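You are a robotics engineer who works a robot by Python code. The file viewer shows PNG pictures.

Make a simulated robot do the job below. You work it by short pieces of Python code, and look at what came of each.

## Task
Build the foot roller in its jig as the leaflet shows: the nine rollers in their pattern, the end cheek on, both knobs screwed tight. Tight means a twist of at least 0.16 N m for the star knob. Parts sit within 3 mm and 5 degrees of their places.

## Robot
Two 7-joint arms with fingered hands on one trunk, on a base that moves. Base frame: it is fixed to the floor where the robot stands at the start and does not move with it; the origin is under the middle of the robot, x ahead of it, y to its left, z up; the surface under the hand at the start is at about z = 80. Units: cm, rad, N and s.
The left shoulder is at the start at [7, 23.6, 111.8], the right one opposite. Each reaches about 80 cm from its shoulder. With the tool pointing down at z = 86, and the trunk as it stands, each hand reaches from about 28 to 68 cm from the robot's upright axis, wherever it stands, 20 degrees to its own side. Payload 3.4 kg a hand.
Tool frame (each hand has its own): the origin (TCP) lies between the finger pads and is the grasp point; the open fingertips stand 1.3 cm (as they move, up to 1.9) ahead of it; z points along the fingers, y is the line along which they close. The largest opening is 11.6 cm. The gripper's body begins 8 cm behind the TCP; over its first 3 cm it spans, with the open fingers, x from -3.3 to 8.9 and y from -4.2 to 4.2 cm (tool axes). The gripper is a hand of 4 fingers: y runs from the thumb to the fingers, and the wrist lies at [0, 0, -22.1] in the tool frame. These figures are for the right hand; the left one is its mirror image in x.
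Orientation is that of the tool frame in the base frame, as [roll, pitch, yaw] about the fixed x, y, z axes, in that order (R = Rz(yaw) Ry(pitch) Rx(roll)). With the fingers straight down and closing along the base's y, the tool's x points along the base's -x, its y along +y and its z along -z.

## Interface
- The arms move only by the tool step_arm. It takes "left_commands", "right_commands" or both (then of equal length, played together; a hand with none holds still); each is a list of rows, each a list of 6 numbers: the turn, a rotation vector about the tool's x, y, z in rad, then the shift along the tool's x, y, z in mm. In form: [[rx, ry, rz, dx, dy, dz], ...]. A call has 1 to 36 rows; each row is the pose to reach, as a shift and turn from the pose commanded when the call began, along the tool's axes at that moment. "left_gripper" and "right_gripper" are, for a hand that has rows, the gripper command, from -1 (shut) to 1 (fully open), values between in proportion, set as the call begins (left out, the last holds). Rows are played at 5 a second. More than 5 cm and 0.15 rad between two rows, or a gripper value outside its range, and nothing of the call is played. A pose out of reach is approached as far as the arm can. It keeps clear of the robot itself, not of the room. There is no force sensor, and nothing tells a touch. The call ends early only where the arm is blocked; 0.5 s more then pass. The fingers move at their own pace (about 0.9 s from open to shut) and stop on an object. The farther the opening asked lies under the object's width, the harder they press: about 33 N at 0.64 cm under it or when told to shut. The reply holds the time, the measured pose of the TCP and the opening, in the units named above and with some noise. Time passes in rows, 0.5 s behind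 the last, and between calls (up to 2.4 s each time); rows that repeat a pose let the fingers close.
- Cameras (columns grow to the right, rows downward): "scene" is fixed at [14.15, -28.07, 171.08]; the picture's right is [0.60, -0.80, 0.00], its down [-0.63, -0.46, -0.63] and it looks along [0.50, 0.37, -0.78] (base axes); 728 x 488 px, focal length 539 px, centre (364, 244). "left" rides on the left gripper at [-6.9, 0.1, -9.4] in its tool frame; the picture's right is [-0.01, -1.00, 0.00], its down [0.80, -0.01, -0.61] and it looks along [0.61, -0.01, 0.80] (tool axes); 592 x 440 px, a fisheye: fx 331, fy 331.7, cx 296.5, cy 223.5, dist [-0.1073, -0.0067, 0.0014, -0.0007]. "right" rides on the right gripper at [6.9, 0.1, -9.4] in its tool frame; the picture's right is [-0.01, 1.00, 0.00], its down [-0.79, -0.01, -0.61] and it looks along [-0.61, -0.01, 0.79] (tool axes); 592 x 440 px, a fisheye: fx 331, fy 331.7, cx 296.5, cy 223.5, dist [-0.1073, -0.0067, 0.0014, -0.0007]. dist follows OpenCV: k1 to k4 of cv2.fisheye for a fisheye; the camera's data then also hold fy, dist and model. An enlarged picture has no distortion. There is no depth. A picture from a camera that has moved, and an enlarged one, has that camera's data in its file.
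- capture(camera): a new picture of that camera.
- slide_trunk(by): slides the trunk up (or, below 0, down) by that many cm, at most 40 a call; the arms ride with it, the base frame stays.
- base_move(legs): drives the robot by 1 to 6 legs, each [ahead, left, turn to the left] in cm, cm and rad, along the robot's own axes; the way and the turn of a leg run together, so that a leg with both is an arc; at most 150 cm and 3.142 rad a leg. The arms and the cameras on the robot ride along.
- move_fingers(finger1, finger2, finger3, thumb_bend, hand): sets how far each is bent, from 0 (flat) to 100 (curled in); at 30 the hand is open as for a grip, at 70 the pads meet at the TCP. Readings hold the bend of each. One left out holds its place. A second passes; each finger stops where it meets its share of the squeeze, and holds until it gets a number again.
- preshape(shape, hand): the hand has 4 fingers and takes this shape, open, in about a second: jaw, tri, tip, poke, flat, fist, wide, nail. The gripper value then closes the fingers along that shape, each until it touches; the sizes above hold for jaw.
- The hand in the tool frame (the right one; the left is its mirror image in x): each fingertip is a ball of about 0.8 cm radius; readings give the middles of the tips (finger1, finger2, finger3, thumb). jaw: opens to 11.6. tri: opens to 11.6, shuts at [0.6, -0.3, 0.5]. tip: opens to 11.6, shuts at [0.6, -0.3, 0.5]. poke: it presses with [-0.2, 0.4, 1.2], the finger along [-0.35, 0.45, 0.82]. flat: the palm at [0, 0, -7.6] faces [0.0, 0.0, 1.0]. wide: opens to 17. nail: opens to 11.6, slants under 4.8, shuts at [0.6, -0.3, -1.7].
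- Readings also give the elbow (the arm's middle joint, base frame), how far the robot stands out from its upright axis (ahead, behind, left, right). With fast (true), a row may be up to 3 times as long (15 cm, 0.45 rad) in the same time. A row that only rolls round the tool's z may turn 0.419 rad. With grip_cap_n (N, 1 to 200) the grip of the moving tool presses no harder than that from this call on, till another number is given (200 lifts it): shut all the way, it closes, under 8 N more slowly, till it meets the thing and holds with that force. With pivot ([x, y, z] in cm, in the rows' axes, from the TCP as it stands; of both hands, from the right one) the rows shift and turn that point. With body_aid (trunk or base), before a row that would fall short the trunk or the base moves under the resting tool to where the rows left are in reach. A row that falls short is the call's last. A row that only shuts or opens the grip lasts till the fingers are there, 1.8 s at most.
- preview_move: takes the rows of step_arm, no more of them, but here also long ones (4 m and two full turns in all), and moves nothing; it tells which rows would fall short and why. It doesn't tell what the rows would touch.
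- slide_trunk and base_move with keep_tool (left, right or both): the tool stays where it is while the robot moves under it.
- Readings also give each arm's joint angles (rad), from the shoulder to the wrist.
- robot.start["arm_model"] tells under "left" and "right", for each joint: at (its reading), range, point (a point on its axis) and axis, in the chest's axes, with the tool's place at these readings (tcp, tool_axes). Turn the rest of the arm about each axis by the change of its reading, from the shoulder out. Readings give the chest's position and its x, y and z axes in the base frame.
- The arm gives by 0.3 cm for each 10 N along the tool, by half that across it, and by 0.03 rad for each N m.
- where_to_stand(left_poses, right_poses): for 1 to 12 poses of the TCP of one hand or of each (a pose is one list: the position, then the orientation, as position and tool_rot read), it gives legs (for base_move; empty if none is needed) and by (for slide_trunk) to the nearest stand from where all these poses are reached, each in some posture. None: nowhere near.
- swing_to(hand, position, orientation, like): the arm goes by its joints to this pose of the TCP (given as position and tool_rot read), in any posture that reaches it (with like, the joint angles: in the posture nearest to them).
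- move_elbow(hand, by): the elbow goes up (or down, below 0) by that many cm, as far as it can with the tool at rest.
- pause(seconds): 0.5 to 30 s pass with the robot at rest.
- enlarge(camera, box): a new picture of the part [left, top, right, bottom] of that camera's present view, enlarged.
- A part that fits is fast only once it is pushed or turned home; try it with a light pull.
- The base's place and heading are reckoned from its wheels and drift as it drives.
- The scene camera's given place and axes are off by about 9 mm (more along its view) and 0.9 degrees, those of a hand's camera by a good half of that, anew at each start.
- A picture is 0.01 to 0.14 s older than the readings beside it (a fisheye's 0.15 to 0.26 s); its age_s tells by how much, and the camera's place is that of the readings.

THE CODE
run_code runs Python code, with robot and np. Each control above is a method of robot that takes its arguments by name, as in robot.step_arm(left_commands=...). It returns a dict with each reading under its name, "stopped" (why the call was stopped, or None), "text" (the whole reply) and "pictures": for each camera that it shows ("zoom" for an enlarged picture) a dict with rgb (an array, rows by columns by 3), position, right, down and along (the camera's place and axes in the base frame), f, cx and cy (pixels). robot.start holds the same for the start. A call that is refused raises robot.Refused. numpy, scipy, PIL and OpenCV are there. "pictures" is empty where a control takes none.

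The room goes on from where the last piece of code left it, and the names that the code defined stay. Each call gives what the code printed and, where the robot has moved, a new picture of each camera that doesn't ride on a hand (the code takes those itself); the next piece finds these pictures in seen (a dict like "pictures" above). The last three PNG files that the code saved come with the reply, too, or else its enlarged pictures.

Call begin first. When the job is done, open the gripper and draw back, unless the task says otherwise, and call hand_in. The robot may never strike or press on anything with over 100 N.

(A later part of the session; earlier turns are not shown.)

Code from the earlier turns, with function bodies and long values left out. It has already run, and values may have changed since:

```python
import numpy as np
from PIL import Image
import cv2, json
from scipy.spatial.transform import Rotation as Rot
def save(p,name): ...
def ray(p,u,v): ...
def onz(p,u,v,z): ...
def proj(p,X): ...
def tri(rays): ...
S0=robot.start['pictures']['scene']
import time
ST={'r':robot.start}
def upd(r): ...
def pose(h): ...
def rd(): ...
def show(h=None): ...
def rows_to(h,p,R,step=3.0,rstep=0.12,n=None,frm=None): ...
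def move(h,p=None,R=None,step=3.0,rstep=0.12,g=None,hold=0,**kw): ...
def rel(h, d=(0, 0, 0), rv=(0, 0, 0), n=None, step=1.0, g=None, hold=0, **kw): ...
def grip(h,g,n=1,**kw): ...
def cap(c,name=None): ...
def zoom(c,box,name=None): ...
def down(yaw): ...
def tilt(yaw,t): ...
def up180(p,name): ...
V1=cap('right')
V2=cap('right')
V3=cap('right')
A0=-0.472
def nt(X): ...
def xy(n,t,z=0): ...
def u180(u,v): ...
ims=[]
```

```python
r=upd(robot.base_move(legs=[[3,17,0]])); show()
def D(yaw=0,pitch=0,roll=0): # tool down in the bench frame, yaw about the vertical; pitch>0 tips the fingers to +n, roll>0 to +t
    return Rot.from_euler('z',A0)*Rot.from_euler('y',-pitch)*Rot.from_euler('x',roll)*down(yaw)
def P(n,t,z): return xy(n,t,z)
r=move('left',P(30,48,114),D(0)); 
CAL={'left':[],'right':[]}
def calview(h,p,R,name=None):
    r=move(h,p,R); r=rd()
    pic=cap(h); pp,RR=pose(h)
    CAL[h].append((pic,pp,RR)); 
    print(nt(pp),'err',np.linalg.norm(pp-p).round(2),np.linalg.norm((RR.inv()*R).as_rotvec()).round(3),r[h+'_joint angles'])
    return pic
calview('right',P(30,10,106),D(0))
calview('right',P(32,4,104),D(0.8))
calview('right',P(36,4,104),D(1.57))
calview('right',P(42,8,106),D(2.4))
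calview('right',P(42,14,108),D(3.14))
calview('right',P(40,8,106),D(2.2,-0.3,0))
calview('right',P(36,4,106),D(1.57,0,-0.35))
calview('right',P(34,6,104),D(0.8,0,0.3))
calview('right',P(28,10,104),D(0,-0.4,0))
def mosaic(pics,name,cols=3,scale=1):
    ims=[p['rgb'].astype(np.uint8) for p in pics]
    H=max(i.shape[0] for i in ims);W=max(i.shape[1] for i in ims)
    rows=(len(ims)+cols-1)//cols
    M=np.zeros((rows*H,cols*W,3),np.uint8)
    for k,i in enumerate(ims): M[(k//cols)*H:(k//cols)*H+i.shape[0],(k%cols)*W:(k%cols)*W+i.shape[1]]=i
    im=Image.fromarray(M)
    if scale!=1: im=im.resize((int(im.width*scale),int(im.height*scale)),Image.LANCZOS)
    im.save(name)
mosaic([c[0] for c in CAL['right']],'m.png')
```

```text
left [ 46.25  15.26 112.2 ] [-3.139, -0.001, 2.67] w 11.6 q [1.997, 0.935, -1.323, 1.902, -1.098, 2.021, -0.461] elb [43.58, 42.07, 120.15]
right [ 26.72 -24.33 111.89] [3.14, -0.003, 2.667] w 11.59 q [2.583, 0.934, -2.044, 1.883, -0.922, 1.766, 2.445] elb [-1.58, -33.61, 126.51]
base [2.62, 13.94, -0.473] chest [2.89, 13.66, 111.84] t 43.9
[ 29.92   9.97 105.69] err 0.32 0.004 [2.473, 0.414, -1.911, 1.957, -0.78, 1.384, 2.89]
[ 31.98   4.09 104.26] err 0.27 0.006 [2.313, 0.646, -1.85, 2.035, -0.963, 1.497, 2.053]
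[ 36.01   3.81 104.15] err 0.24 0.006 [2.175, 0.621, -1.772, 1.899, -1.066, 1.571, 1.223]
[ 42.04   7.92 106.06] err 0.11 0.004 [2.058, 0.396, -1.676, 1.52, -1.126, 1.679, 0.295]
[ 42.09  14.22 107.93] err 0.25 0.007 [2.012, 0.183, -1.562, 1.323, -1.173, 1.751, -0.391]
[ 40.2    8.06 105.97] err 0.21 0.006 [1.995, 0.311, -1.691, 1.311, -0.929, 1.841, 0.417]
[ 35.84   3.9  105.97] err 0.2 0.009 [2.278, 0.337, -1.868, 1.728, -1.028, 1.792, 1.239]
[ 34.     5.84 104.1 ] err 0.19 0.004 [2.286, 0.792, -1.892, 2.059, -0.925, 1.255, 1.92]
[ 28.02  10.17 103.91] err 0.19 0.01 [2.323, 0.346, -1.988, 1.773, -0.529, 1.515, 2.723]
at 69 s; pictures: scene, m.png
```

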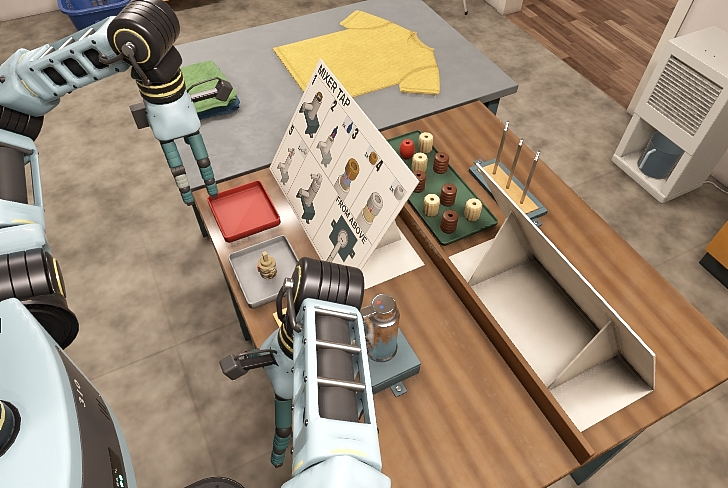

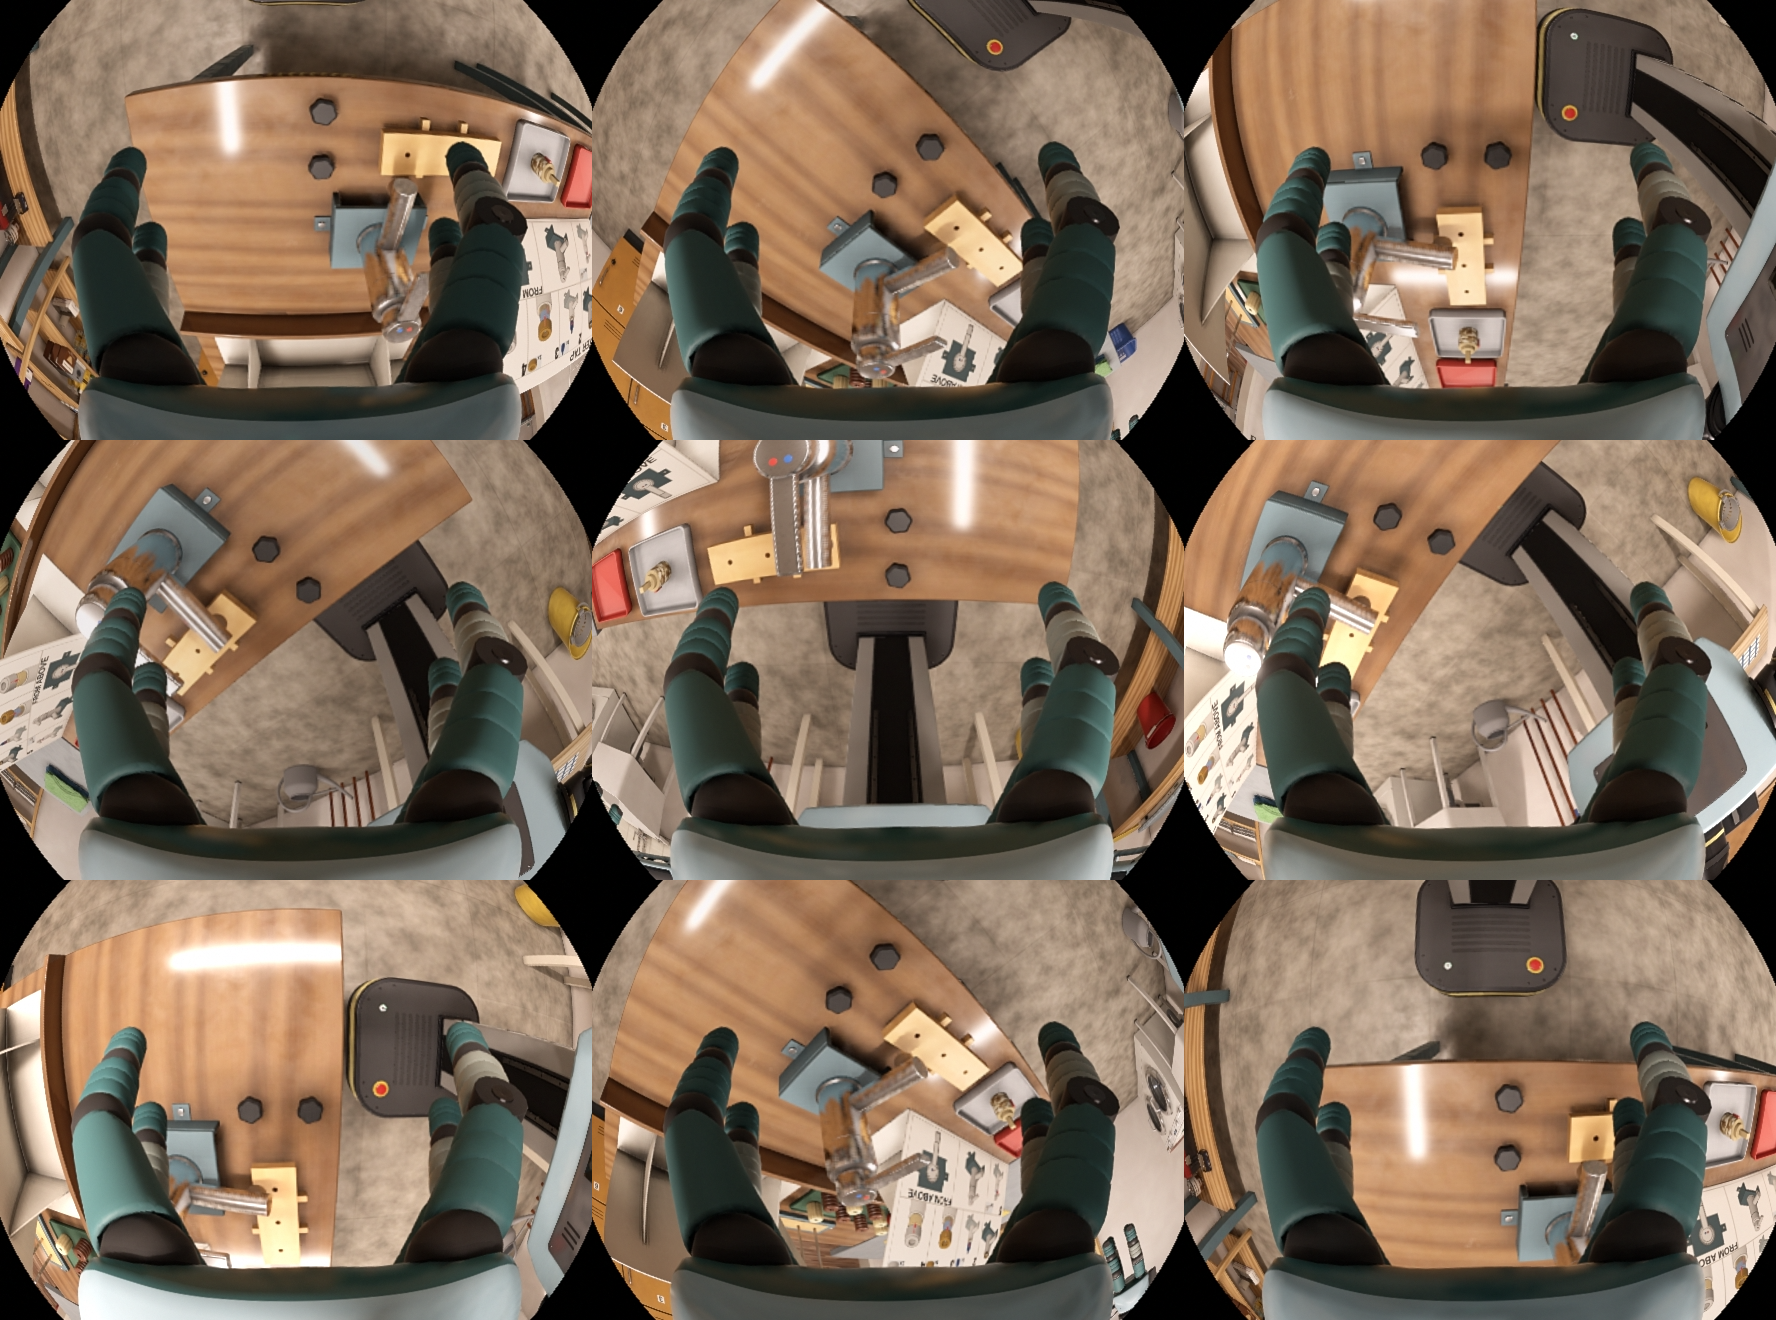

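```python
from scipy.optimize import least_squares
from scipy import ndimage as ndi
def blob(pic,uv,rad,thr=0.55,amin=2,amax=1e9):
    im=pic['rgb'].astype(float); g=im[...,0]
    u,v=int(round(uv[0])),int(round(uv[1]))
    if u-rad<0 or v-rad<0 or u+rad>=g.shape[1] or v+rad>=g.shape[0]: return None
    w=g[v-rad:v+rad+1,u-rad:u+rad+1]; bg=np.percentile(w,70)
    m=w<bg*thr; lab,n=ndi.label(m); best=None
    for i in range(1,n+1):
        ys,xs=np.nonzero(lab==i)
        if len(ys)<amin or len(ys)>amax or ys.min()==0 or xs.min()==0 or ys.max()==2*rad or xs.max()==2*rad: continue
        c=np.array([xs.mean(),ys.mean()]); d=np.linalg.norm(c-rad)
        if best is None or d<best[0]: best=(d,c,len(ys))
    if best is None: return None
    return best[1]+[u-rad,v-rad],best[2]
pts={'k1':P(32.6,13.8,81.5),'k2':P(39.5,13.8,81.5)}
Z=zoom('scene',[255,290,375,400])
for i,(u,v) in enumerate([(293.5,320.5),(305,343),(317,366)]): pts['h%d'%i]=onz(S0,u,v,82.5)
for k in pts: print(k,nt(pts[k]))
obs=[]
for j,(pic,pp,RR) in enumerate(CAL['right']):
    for k,X in pts.items():
        uv=proj(pic,X)
        b=blob(pic,uv,34,0.6,200) if k[0]=='k' else blob(pic,uv,13,0.7,4,60)
        print(j,k,uv,b)
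        if b is not None: obs.append((j,k,b[0]))
```

```text
k1 [32.6 13.8 81.5]
k2 [39.5 13.8 81.5]
h0 [36.74 34.39 82.5 ]
h1 [36.87 29.02 82.5 ]
h2 [37.03 23.82 82.5 ]
0 k1 [331.78 103.18] (array([323.51, 107.42]), 326)
0 k2 [329.89 160.34] (array([321.81, 165.12]), 561)
0 h0 [489.2 153.1] None
0 h1 [455.86 149.96] None
0 h2 [417.86 147.83] None
1 k1 [356.92 147.38] (array([337.8 , 145.77]), 617)
1 k2 [310.54 185.47] (array([292.64, 183.34]), 559)
1 h0 [422.13 268.24] None
1 h1 [403.24 249.51] None
1 h2 [380.9  228.37] None
2 k1 [330.15 167.02] (array([313.85, 154.5 ]), 644)
2 k2 [267.05 167.2 ] (array([250.96, 154.98]), 603)
2 h0 [294.3  297.56] None
2 h1 [292.87 272.26] None
2 h2 [290.96 243.04] None
3 k1 [315.98 166.83] (array([308.21, 149.4 ]), 529)
3 k2 [273.93 126.79] (array([266.03, 108.91]), 585)
3 h0 [184.51 244.12] (array([176. , 243.5]), 4)
3 h1 [205.52 222.5 ] None
3 h2 [229.54 198.2 ] None
4 k1 [301.15 151.33] (array([304.45, 135.04]), 406)
4 k2 [300.8   96.68] (array([304.91,  79.15]), 234)
4 h0 [135.94 134.39] None
4 h1 [172.61 128.48] None
4 h2 [213.13 123.22] (array([208.5, 123.5]), 4)
5 k1 [267.97 116.  ] (array([256.62, 100.95]), 559)
5 k2 [214.48  91.31] (array([203.27,  76.05]), 610)
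5 h0 [164.34 231.17] None
5 h1 [177.17 203.95] (array([181.75, 213.25]), 4)
5 h2 [192.44 173.24] (array([186. , 180.5]), 4)
6 k1 [325.44 241.16] (array([309.91, 229.47]), 548)
6 k2 [265.55 241.46] (array([250.52, 229.46]), 536)
6 h0 [291.55 376.57] None
6 h1 [290.05 349.72] None
6 h2 [288.13 318.84] None
7 k1 [311.33  74.45] None
7 k2 [264.22 117.41] (array([246.73, 118.11]), 622)
7 h0 [385.45 190.66] None
7 h1 [365.02 173.24] None
7 h2 [340.81 153.77] None
8 k1 [333.8  209.26] (array([324.76, 215.29]), 320)
8 k2 [332.4  270.58] (array([324.76, 275.04]), 444)
8 h0 [493.44 244.49] None
8 h1 [460.05 247.25] None
8 h2 [421.75 250.25] None
at 69 s; pictures: 085_zoom.png
```

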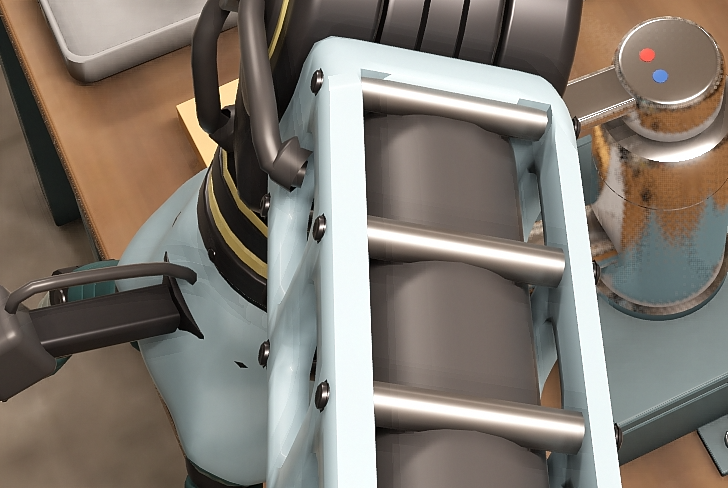

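```python
HE={'left':np.zeros(6),'right':np.zeros(6)}
def corr(p,c):
    q=dict(p); M=np.array([p['right'],p['down'],p['along']],float).T
    U,_,Vt=np.linalg.svd(M); M=U@Vt
    M2=M@Rot.from_rotvec(c[:3]).as_matrix()
    q['position']=np.array(p['position'],float)+M@c[3:6]; q['right'],q['down'],q['along']=M2.T
    return q
def blobm(m,uv,rad,amin,amax,wt=None):
    lab,n=ndi.label(m); best=None
    u,v=int(round(uv[0])),int(round(uv[1]))
    if not(0<=u<m.shape[1] and 0<=v<m.shape[0]): return None
    ids=np.unique(lab[max(0,v-rad):v+rad+1,max(0,u-rad):u+rad+1])
    for i in ids[ids>0]:
        mm=ndi.binary_fill_holes(lab==i); ys,xs=np.nonzero(mm)
        if not amin<=len(ys)<=amax: continue
        c=np.array([xs.mean(),ys.mean()]); d=np.linalg.norm(c-uv)
        if d<rad and(best is None or d<best[0]): best=(d,c,len(ys))
    return None if best is None else best[1:]
def knobmask(pic):
    im=cv2.GaussianBlur(pic['rgb'].astype(np.float32),(0,0),0.7); return (im[...,0]<112)&(im[...,0]-im[...,2]<38)
def darkspot(pic,uv,rad):
    g=pic['rgb'].astype(np.float32)[...,1]
    u,v=int(round(uv[0])),int(round(uv[1]))
    if min(u,v)<rad+8 or u>g.shape[1]-rad-8 or v>g.shape[0]-rad-8: return None
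    bg=cv2.medianBlur(g.astype(np.uint8),13).astype(np.float32)
    dd=cv2.GaussianBlur(bg-g,(0,0),1.2)*(bg>175)
    w=dd[v-rad:v+rad+1,u-rad:u+rad+1]; j,i=np.unravel_index(w.argmax(),w.shape)
    if w.max()<35: return None
    u+=i-rad;v+=j-rad; w=np.clip((bg-g)[v-5:v+6,u-5:u+6]-15,0,None); ys,xs=np.mgrid[-5:6,-5:6]
    return np.array([u+(w*xs).sum()/w.sum(),v+(w*ys).sum()/w.sum()])
def BA(views,obs,pts,c0,sig=0.5,fixc=False):
    keys=sorted({o[1] for o in obs},key=str)
    def res(x):
        c=c0 if fixc else x[:6]; cams=[corr(v,c) for v in views]; out=[]
        for j,k,uv in obs:
            i=keys.index(k); out+=list((proj(cams[j],x[6+3*i:9+3*i])-uv)/sig)
        return np.r_[out,x[:3]/0.01,x[3:6]/0.5]
    s=least_squares(res,np.r_[c0,np.concatenate([pts[k] for k in keys])],loss='soft_l1')
    e=res(s.x)[:-6].reshape(-1,2)*sig
    return s.x[:6],{k:s.x[6+3*i:9+3*i] for i,k in enumerate(keys)},e,s
views=[c[0] for c in CAL['right']]
sh=P(1.0,-1.2,0)
pts={k:v+sh for k,v in pts.items()}
for it in range(2):
    obs=[]
    for j,pic in enumerate(views):
        for k,X in pts.items():
            uv=proj(corr(pic,HE['right']),X)
            if k[0]=='k':
                b=blobm(knobmask(pic),uv,25,300,1000); b=None if b is None else b[0]
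            else: b=darkspot(pic,uv,9 if it==0 else 4)
            if b is not None: obs.append((j,k,b))
    c,p2,e,s=BA(views,obs,pts,HE['right']); HE['right']=c; pts.update(p2)
    print(np.round(c,4).tolist(),np.sqrt((e**2).mean()))
for o,ee in zip(obs,e): print(o,ee)
for k in pts: print(k,nt(pts[k]))
print(np.sqrt(np.diag(np.linalg.inv(s.jac.T@s.jac)))[:9].round(4).tolist())
```

```text
[-0.0056, 0.0117, 0.0068, -0.1994, 0.3339, -0.3436] 1.9425050604426715
[-0.0033, 0.0125, 0.006, -0.2507, 0.3416, -0.4003] 0.9206024029982213
(0, 'k1', array([323.16, 111.16])) [-1.1   0.62]
(0, 'k2', array([321.14, 165.8 ])) [-1.05  0.83]
(0, 'h1', array([445.56, 155.73])) [-0.02  1.32]
(1, 'k1', array([337.61, 146.32])) [ 1.06 -0.1 ]
(1, 'k2', array([292.41, 183.63])) [ 1.01 -0.1 ]
(1, 'h0', array([409.04, 267.57])) [0.26 0.29]
(1, 'h1', array([388.67, 249.22])) [ 0.46 -0.09]
(1, 'h2', array([364.23, 227.61])) [-0.11 -0.12]
(2, 'k1', array([313.37, 154.72])) [0.04 0.74]
(2, 'k2', array([250.71, 155.05])) [0.11 0.63]
(2, 'h0', array([282.32, 291.19])) [0.29 0.65]
(2, 'h1', array([279.52, 265.32])) [0.19 0.17]
(2, 'h2', array([276.47, 234.02])) [0.01 0.02]
(3, 'k1', array([308.2 , 149.61])) [ 0.37 -0.66]
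(3, 'k2', array([266.14, 108.73])) [ 0.4  -0.57]
(3, 'h0', array([175.76, 235.05])) [ 2.08 -1.11]
(3, 'h1', array([197.38, 210.6 ])) [ 0.67 -0.3 ]
(4, 'k1', array([305.33, 135.04])) [-1.24 -0.54]
(4, 'k2', array([305.87,  80.21])) [-1.3  -0.58]
(4, 'h0', array([137.65, 121.9 ])) [-0.19  0.49]
(4, 'h1', array([175.2 , 114.84])) [-0.79 -0.28]
(4, 'h2', array([222.68, 108.62])) [-4.01  0.06]
(5, 'k1', array([256.74, 101.06])) [ 0.28 -0.08]
(5, 'k2', array([203.33,  76.01])) [ 0.24 -0.2 ]
(5, 'h0', array([159.97, 225.55])) [-4.17 -1.93]
(5, 'h1', array([167.06, 194.74])) [ 0.33 -0.04]
(5, 'h2', array([182.68, 158.87])) [0.91 2.16]
(6, 'k1', array([309.88, 229.62])) [-0.18  0.14]
(6, 'k2', array([250.26, 229.55])) [0.12 0.18]
(6, 'h0', array([280.35, 370.01])) [0.17 0.14]
(6, 'h1', array([277.53, 342.2 ])) [0.03 0.12]
(6, 'h2', array([274.7 , 309.28])) [-0.32 -0.52]
(7, 'k1', array([292.31,  75.91])) [ 0.17 -0.09]
(7, 'k2', array([246.49, 118.45])) [ 0.07 -0.14]
(7, 'h0', array([372.99, 191.84])) [-0.43  0.1 ]
(7, 'h1', array([351.17, 174.89])) [-0.38 -0.13]
(7, 'h2', array([324.93, 155.29])) [-0.94 -0.05]
(8, 'k1', array([324.73, 217.91])) [-0.13 -0.11]
(8, 'k2', array([323.24, 276.65])) [-0.03  0.1 ]
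k1 [34.15 13.13 80.87]
k2 [41.15 13.07 80.8 ]
h0 [38.14 33.55 82.86]
h1 [38.36 28.37 82.61]
h2 [38.54 22.78 82.76]
[0.0047, 0.0043, 0.003, 0.1699, 0.1819, 0.1733, 0.1708, 0.3232, 0.4503]
at 69 s; pictures: none, as the robot has not moved
```

```python
def gw(w): return float(np.clip(2*w/11.6-1,-1,1))
def cc(h,name=None): return corr(cap(h,name),HE[h])
def zc(h,X,half=40,name=None,pic=None):
    # enlarged picture of a hand camera round world point X
    pic=pic or cc(h); u,v=proj(pic,X)
    z=zoom(h,[u-half*4/3,v-half,u+half*4/3,v+half])
    return z
r=move('right',P(34,6,100),D(1.57),g=gw(6))
r=move('right',P(34.15,11,90),D(1.57)); r=rd(); show('right')
pic=cc('right','a.png')
z=zc('right',P(37.5,13.1,81),110,pic=pic); save(z,'b.png')
for k,v in z.items():
    if k!='rgb': print(k,v)
print(z['rgb'].shape)
print({k:v for k,v in cap('right').items() if k!='rgb'})
```

```text
right [35.9  -5.87 89.71] [-3.141, 0.001, -2.044] w 5.88 q [1.962, 0.365, -1.941, 1.93, -1.297, 1.243, 1.452] elb [17.2, -28.45, 120.88]
base [2.62, 13.94, -0.473] chest [3.02, 13.71, 111.78] t 74.5
position [ 32.56 -12.11  99.06]
right [-0.89  0.46 -0.  ]
down [0.37 0.7  0.61]
along [ 0.28  0.54 -0.79]
f 482.9
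cx 413.0
cy 446.7
age_s 0.201
(592, 592, 3)
{'position': array([ 32.56, -12.11,  99.06]), 'right': array([-0.89,  0.46, -0.  ]), 'down': array([0.37, 0.7 , 0.61]), 'along': array([ 0.28,  0.54, -0.79]), 'f': 331.0, 'cx': 296.5, 'cy': 223.5, 'fy': 331.7, 'dist': array([-0.11, -0.01,  0.  , -0.  ]), 'model': 'fisheye', 'age_s': 0.201}
at 75 s; pictures: scene, a.png, b.png
```

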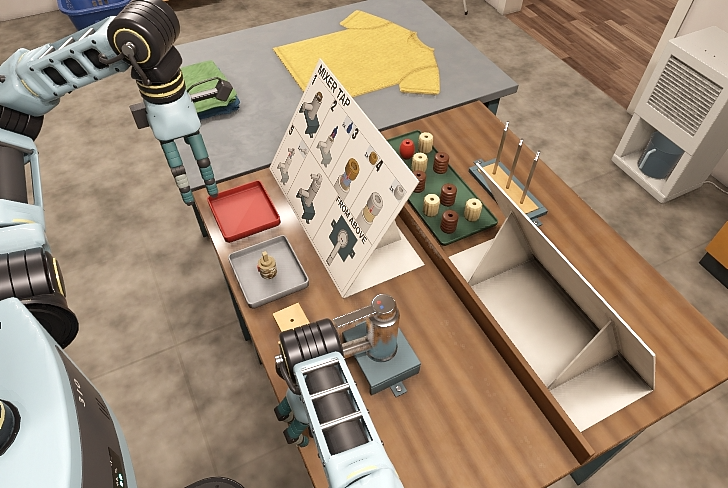

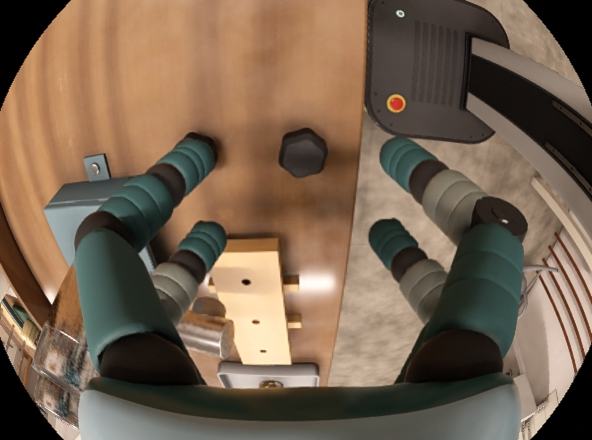

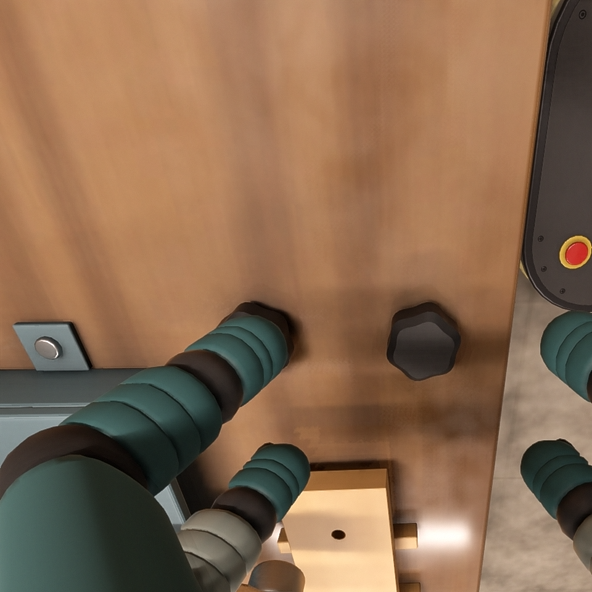

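```python
Zk=corr(zc('right',P(34.15,13.1,81),30),HE['right']); save(Zk,'a.png')
r=move('right',P(37.6,0,88),D(1.57))
r=move('right',P(37.6,1,83.5),D(1.57,0,0.55)); r=rd(); show('right')
pic=cc('right')
Zs=corr(zc('right',P(34.15,13.1,81),30),HE['right']); save(Zs,'b.png')
save(pic,'c.png'); print(nt(pic['position']))
```

```text
right [ 33.96 -16.21  83.41] [3.135, 0.553, -2.049] w 5.88 q [1.691, 1.049, -2.016, 2.021, -1.248, 0.813, 0.752] elb [2.13, -37.56, 112.32]
base [2.62, 13.94, -0.473] chest [2.89, 13.5, 111.87] t 78.0
[ 38.04 -10.06  88.11]
at 78 s; pictures: scene, a.png, b.png, c.png
```

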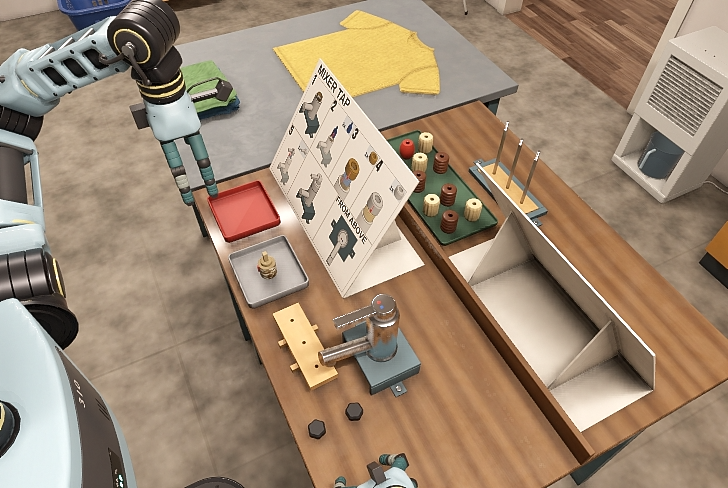

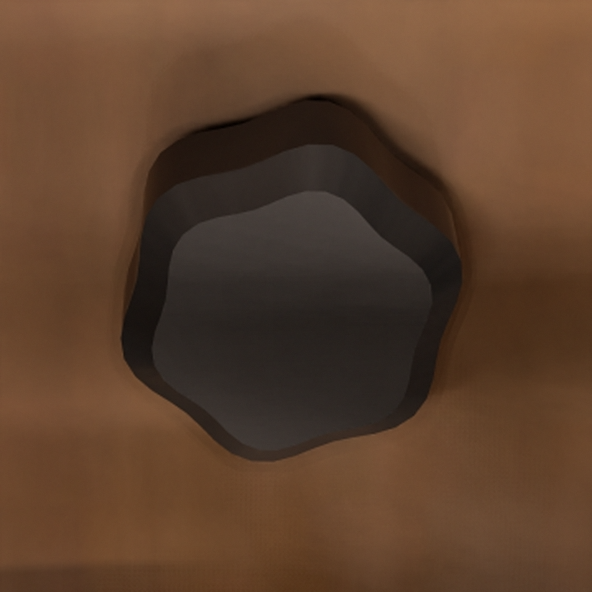

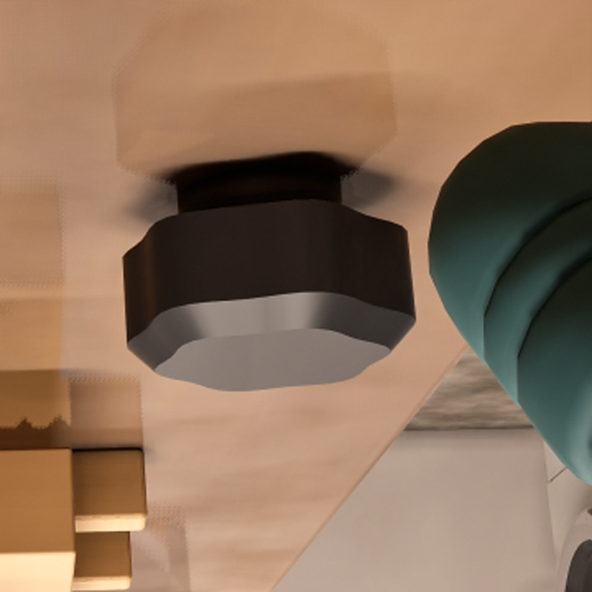

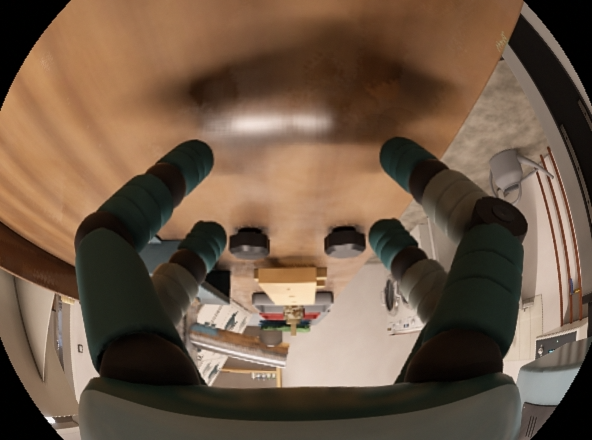

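```python
X,e=tri([ray(Zk,292,320),ray(Zs,272,360)]); print('top',nt(X),e)
K1=X
for uv in [(315,191),(431,290),(403,405),(268,449),(155,360),(184,230)]:
    Y=nt(onz(Zk,*uv,X[2]))-nt(X); print(Y,np.hypot(*Y[:2]).round(2),np.degrees(np.arctan2(Y[1],Y[0])).round(1))
for uv in [(318,144),(461,268),(415,412),(262,462),(122,345),(160,196)]:
    Y=nt(onz(Zk,*uv,X[2]-0.3))-nt(X); print(Y,np.hypot(*Y[:2]).round(2),np.degrees(np.arctan2(Y[1],Y[0])).round(1))
def onplane(p,u,v,X0,nrm):
    o,d=ray(p,u,v); return o+d*((X0-o)@nrm)/(d@nrm)
nr=X-Zs['position']; nr[2]=0; nr/=np.linalg.norm(nr)
for uv in [(177,185),(341,175),(178,212),(122,257),(408,228),(127,348),(416,320)]: print(uv,nt(onplane(Zs,*uv,X,nr)))
r=move('right',P(37.6,0,90),D(1.57))
```

```text
top [34.27 12.85 81.81] [0.08936264952136873, 0.08936264952136179]
[-0.27 -1.21  0.  ] 1.24 -102.8
[-1.3  -0.29  0.  ] 1.33 -167.4
[-1.1   0.84  0.  ] 1.38 142.7
[0.12 1.27 0.  ] 1.28 84.5
[1.13 0.36 0.  ] 1.19 17.5
[ 0.84 -0.87  0.  ] 1.21 -46.0
[-0.31 -1.5  -0.3 ] 1.53 -101.5
[-1.59 -0.35 -0.3 ] 1.62 -167.4
[-1.24  1.07 -0.3 ] 1.64 139.1
[ 0.17  1.58 -0.3 ] 1.59 83.8
[ 1.43  0.36 -0.3 ] 1.48 14.0
[ 1.05 -1.05 -0.3 ] 1.49 -45.1
(177, 185) [35.25 13.01 79.75]
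(341, 175) [33.47 12.72 79.77]
(178, 212) [35.25 13.01 80.07]
(122, 257) [35.89 13.12 80.55]
(408, 228) [32.82 12.61 80.44]
(127, 348) [35.88 13.12 81.59]
(416, 320) [32.83 12.61 81.47]
at 80 s; pictures: scene
```

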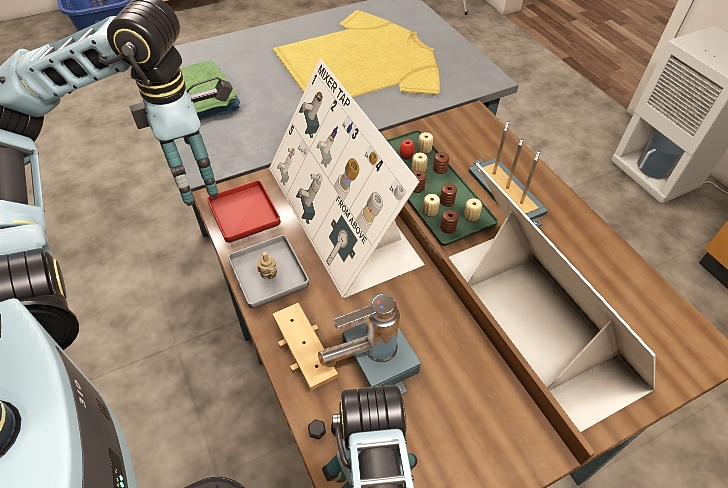

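```python
def goto(h,p,R,tol=0.05,rtol=0.003,tries=4,step=3.0,verbose=True,**kw):
    p=np.array(p,float)
    for i in range(tries):
        r=move(h,p,R,step=step,hold=1,**kw); kw.pop('g',None)
        pp,RR=pose(h); e=np.linalg.norm(pp-p); er=np.linalg.norm((RR.inv()*R).as_rotvec())
        if verbose: print('  goto',h,i,nt(pp-p),round(er,4))
        if r.get('stopped') or (e<tol and er<rtol): break
    return r
def tips(h):
    p,R=pose(h); return p+R.apply(np.array(ST['r'][h+'_fingertips']))
def mark(pic,Xs,name=None,col=(0,255,0),r=4,img=None):
    im=np.ascontiguousarray(pic['rgb'].astype(np.uint8)).copy() if img is None else img
    for X in Xs:
        u,v=proj(pic,X); cv2.drawMarker(im,(int(round(u)),int(round(v))),col,cv2.MARKER_CROSS,2*r,1)
    if name: Image.fromarray(im).save(name)
    return im
Rk=D(1.36)
r=move('right',P(34.25,12.9,90),Rk,g=gw(3.6))
r=goto('right',P(34.25,12.9,84),Rk)
z=corr(zc('right',P(34.25,12.9,82.5),110),HE['right'])
mark(z,list(tips('right'))+[K1,pose('right')[0]],'a.png')
```

```text
goto right 0 [ 0.05  0.11 -0.1 ] 0.0046
  goto right 1 [-0.08  0.04  0.07] 0.0101
  goto right 2 [-0.07  0.08  0.02] 0.0053
  goto right 3 [-0.03  0.06  0.05] 0.0032
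at 84 s; pictures: scene, a.png
```

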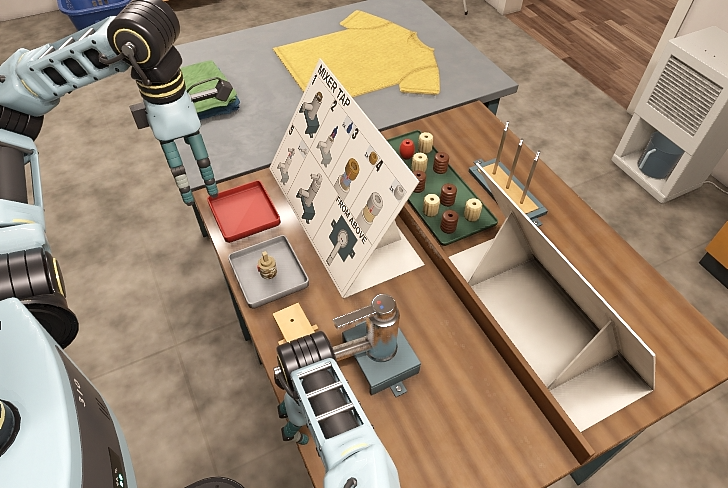

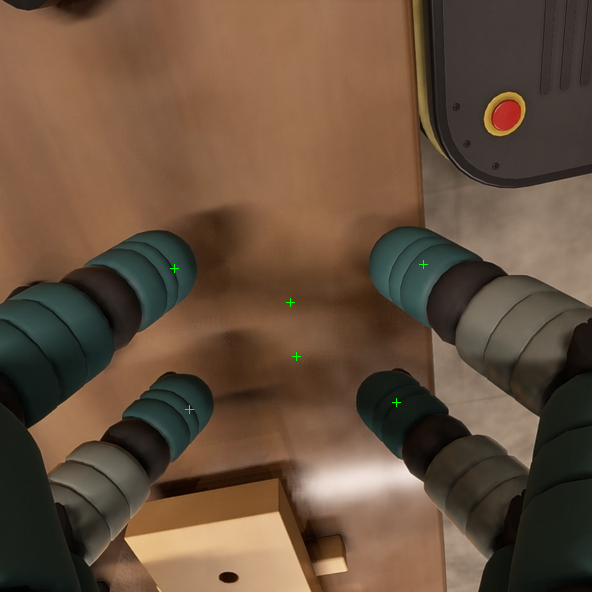

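```python
show('right'); print(nt(pose('right')[0]))
pic=cc('right'); mark(pic,list(tips('right'))+[K1,P(41.15,13.07,81.8)],'a.png')
z=zoom('scene',[260,370,400,480],'b.png')
```

```text
right [36.37 -4.01 84.05] [3.141, -0.002, -2.256] w 3.63 q [1.894, 0.246, -2.049, 1.871, -1.365, 1.112, 1.714] elb [19.84, -26.05, 119.12]
base [2.62, 13.94, -0.473] chest [2.92, 13.7, 111.77] t 84.2
[34.22 12.96 84.05]
at 84 s; pictures: a.png, b.png
```

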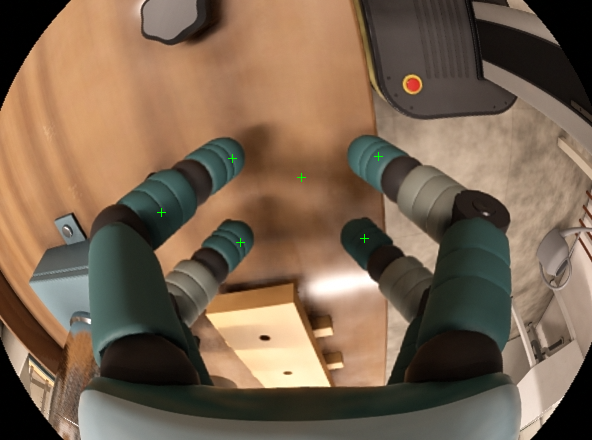

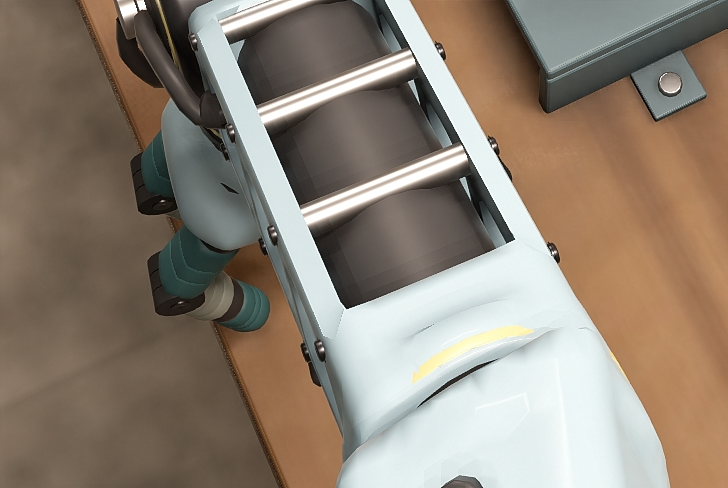

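```python
print('knob seen at',nt(onz(pic,168,14,81.8)))
r=move('right',P(34.25,12.9,92),Rk,step=1.5)
r=move('right',P(34,-4,100),D(1.57),step=2)
r=rd()
pic=cc('right','a.png')
z=zoom('scene',[260,290,420,480],'b.png')
```

```text
knob seen at [37.53  4.37 81.8 ]
at 89 s; pictures: scene, a.png, b.png
```

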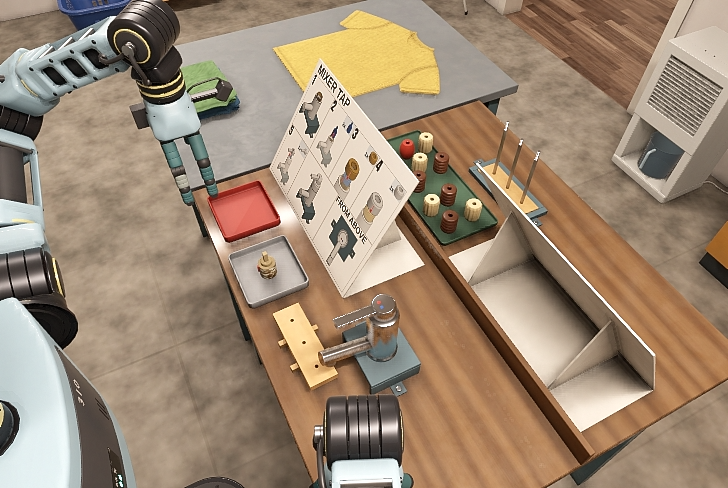

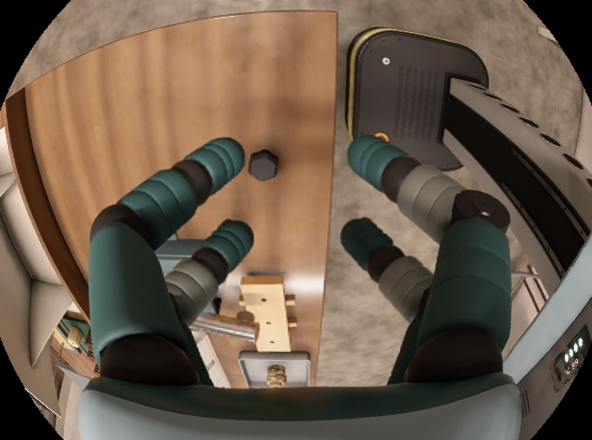

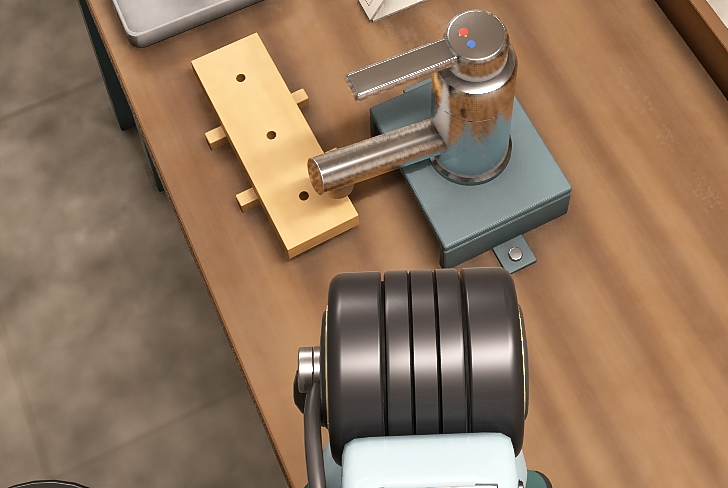

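```python
r=move('right',P(26,-20,102),D(1.57),step=3,g=1)
r=rd()
pic=cc('right','a.png')
z=zoom('scene',[270,370,420,488],'b.png')
```

```text
at 92 s; pictures: scene, a.png, b.png
```

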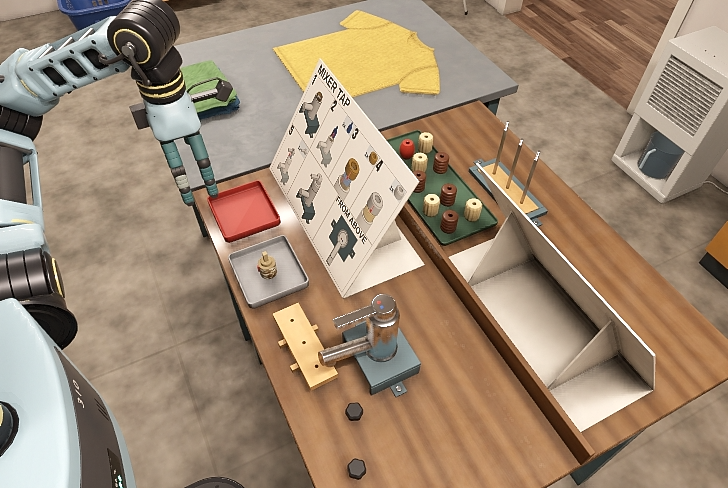

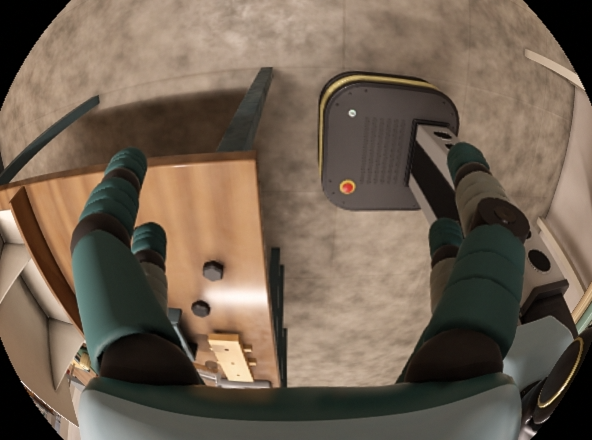

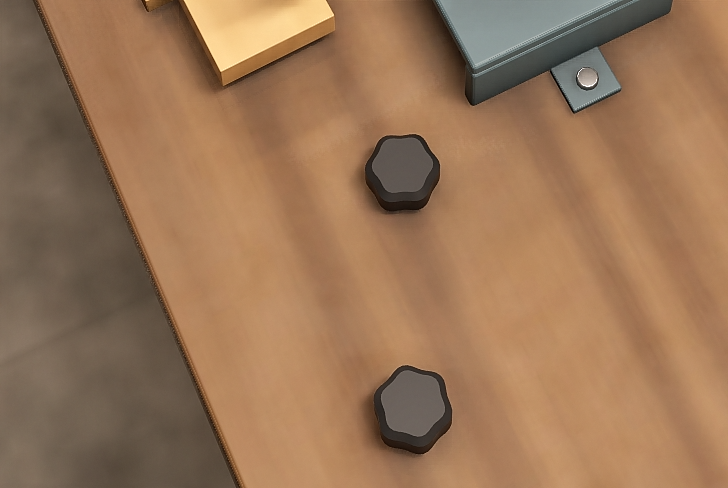

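```python
def projN(p,Xs):
    X=np.asarray(Xs,float)-np.array(p['position'])
    x,y,z=X@np.array(p['right']),X@np.array(p['down']),X@np.array(p['along'])
    if p.get('model')=='fisheye':
        r=np.maximum(np.hypot(x,y),1e-9); th=np.arctan2(r,z); k=p['dist']
        td=th*(1+k[0]*th**2+k[1]*th**4+k[2]*th**6+k[3]*th**8)
        return np.c_[p['cx']+p['f']*td*x/r,p['cy']+p['fy']*td*y/r]
    return np.c_[p['cx']+p['f']*x/z,p['cy']+p.get('fy',p['f'])*y/z]
def edgefit(pic,fn,x0,searches=(14,8,4),sig=1.2,thr=0.6,log=True):
    im=pic['rgb'].astype(np.float32)
    if log: im=np.log(im+15)*60
    im=cv2.GaussianBlur(im,(0,0),sig); x=np.array(x0,float)
    for S in searches:
        uv=projN(pic,fn(x)); tg=np.roll(uv,-1,0)-np.roll(uv,1,0); tg/=np.linalg.norm(tg,axis=1)[:,None]; nr=np.c_[tg[:,1],-tg[:,0]]
        s=np.arange(-S-1,S+1.01,0.5); Q=uv[:,None,:]+s[None,:,None]*nr[:,None,:]
        v=np.stack([ndi.map_coordinates(im[...,c],[Q[...,1],Q[...,0]],order=1,mode='nearest') for c in range(3)],-1)
        g=np.linalg.norm(v[:,2:]-v[:,:-2],axis=2); ss=s[1:-1]
        k=(g*np.exp(-0.5*(ss/(S*1.0))**2)).argmax(1); gm=g[np.arange(len(k)),k]; ok=(gm>thr)&(k>0)&(k<len(ss)-1)
        E=uv+ss[k][:,None]*nr
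        if ok.sum()<8: return None
        f=lambda y:((projN(pic,fn(y))-E)*nr).sum(1)[ok]
        sol=least_squares(f,x,loss='cauchy',f_scale=max(1,S/5)); x=sol.x
    return x,float(np.median(np.abs(sol.fun))),float((np.abs(sol.fun)<1.5).sum()/len(uv))
TH=np.linspace(0,2*np.pi,72,endpoint=False)
def star(x,z,a=0.06):
    r=x[2]*(1+a*np.cos(6*(TH-x[3]))); return np.c_[x[0]+r*np.cos(TH),x[1]+r*np.sin(TH),np.full(len(TH),z)]
def drawc(pic,cs,img=None,col=(0,255,0)):
    im=np.ascontiguousarray(pic['rgb'].astype(np.uint8)).copy() if img is None else img
    for c in cs:
        for u,v in projN(pic,c):
            if abs(u)<5000 and abs(v)<5000: cv2.circle(im,(int(round(u)),int(round(v))),1,col,-1)
    return im
def findknob(pic,X,z,rng=0.8,r0=1.2):
    # coarse search on gradient strength along the top face's outline, then edge fit
    im=cv2.GaussianBlur(np.log(pic['rgb'].astype(np.float32)+15).mean(2),(0,0),3)
    gx=cv2.Sobel(im,cv2.CV_32F,1,0);gy=cv2.Sobel(im,cv2.CV_32F,0,1)
    dark=cv2.GaussianBlur(knobmask(pic).astype(np.float32),(0,0),3)
    best=None
    for ph in np.arange(0,np.pi/3,np.pi/18):
      for dx in np.arange(-rng,rng+.01,0.05):
        for dy in np.arange(-rng,rng+.01,0.05):
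            x=[X[0]+dx,X[1]+dy,r0,ph]; uv=projN(pic,star(x,z)[::2])
            if uv.min()<0 or uv[:,0].max()>=im.shape[1]-1 or uv[:,1].max()>=im.shape[0]-1: continue
            tg=np.roll(uv,-1,0)-np.roll(uv,1,0); tg/=np.linalg.norm(tg,axis=1)[:,None]
            i,j=uv[:,1].round().astype(int),uv[:,0].round().astype(int)
            sc=np.mean(np.minimum(np.abs(gx[i,j]*tg[:,1]-gy[i,j]*tg[:,0]),0.15))
            if best is None or sc>best[0]: best=(sc,x)
    return edgefit(pic,lambda x:star(x,z),best[1],searches=(8,5,3))
K1=P(37.5,4.4,81.9); KV=[]
for (n,t,z,R) in [(37,4,90,D(1.57)),(37,4,85.5,D(1.57)),(37,4,86,D(0.3)),(37,4,86,D(2.5)),(37,4,86,D(3.5)),(37,4,86,D(4.5)),(37,3,95,D(3.14)),(39,4,90,D(3.14,-0.35)),(37,1,90,D(1.57,0,0.4)),(37,5,90,D(1.57,0,-0.3)),(35,3,92,D(0.3))]:
    move('right',P(n,t,z),R); rd(); rd()
    pic=cc('right'); d=np.linalg.norm(K1-pic['position'])
    zz=zc('right',K1,half=2.7/d*331,pic=pic); KV.append(zz)
t0=time.time(); F=[];ims=[]
for zz in KV:
    c=corr(zz,HE['right']); f=findknob(c,K1,81.9); F.append(f); print(nt(f[0][:2]),f[0][2:],f[1:]); ims.append({'rgb':drawc(c,[star(f[0],81.9)])})
mosaic(ims,'m.png',4,0.5); print(time.time()-t0)
```

```text
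[37.45  4.3   0.  ] [1.19 0.91] (0.022452673598151986, 1.0)
[37.36  4.25  0.  ] [1.25 0.9 ] (0.6084551339500531, 0.7083333333333334)
[37.36  4.18  0.  ] [1.2  0.91] (0.15053714275639438, 0.9861111111111112)
[37.41  4.35  0.  ] [1.25 0.91] (0.6165764027386258, 0.6111111111111112)
[37.25  4.27  0.  ] [1.2  0.92] (0.8637980052643199, 0.7222222222222222)
[37.31  4.3   0.  ] [1.24 0.92] (0.7833995474973703, 0.6527777777777778)
[37.3   4.32  0.  ] [1.2  0.91] (0.015897531266493063, 1.0)
[37.46  4.25  0.  ] [1.2  0.91] (0.27696903813986296, 0.8888888888888888)
[37.38  4.26  0.  ] [1.2  0.91] (0.06892537751359246, 0.9305555555555556)
[37.39  4.3   0.  ] [1.2  0.91] (0.04354314090642952, 1.0)
[37.4   4.33  0.  ] [1.21 0.91] (0.02700480200081533, 1.0)
13.241727113723755
at 131 s; pictures: scene, m.png
```

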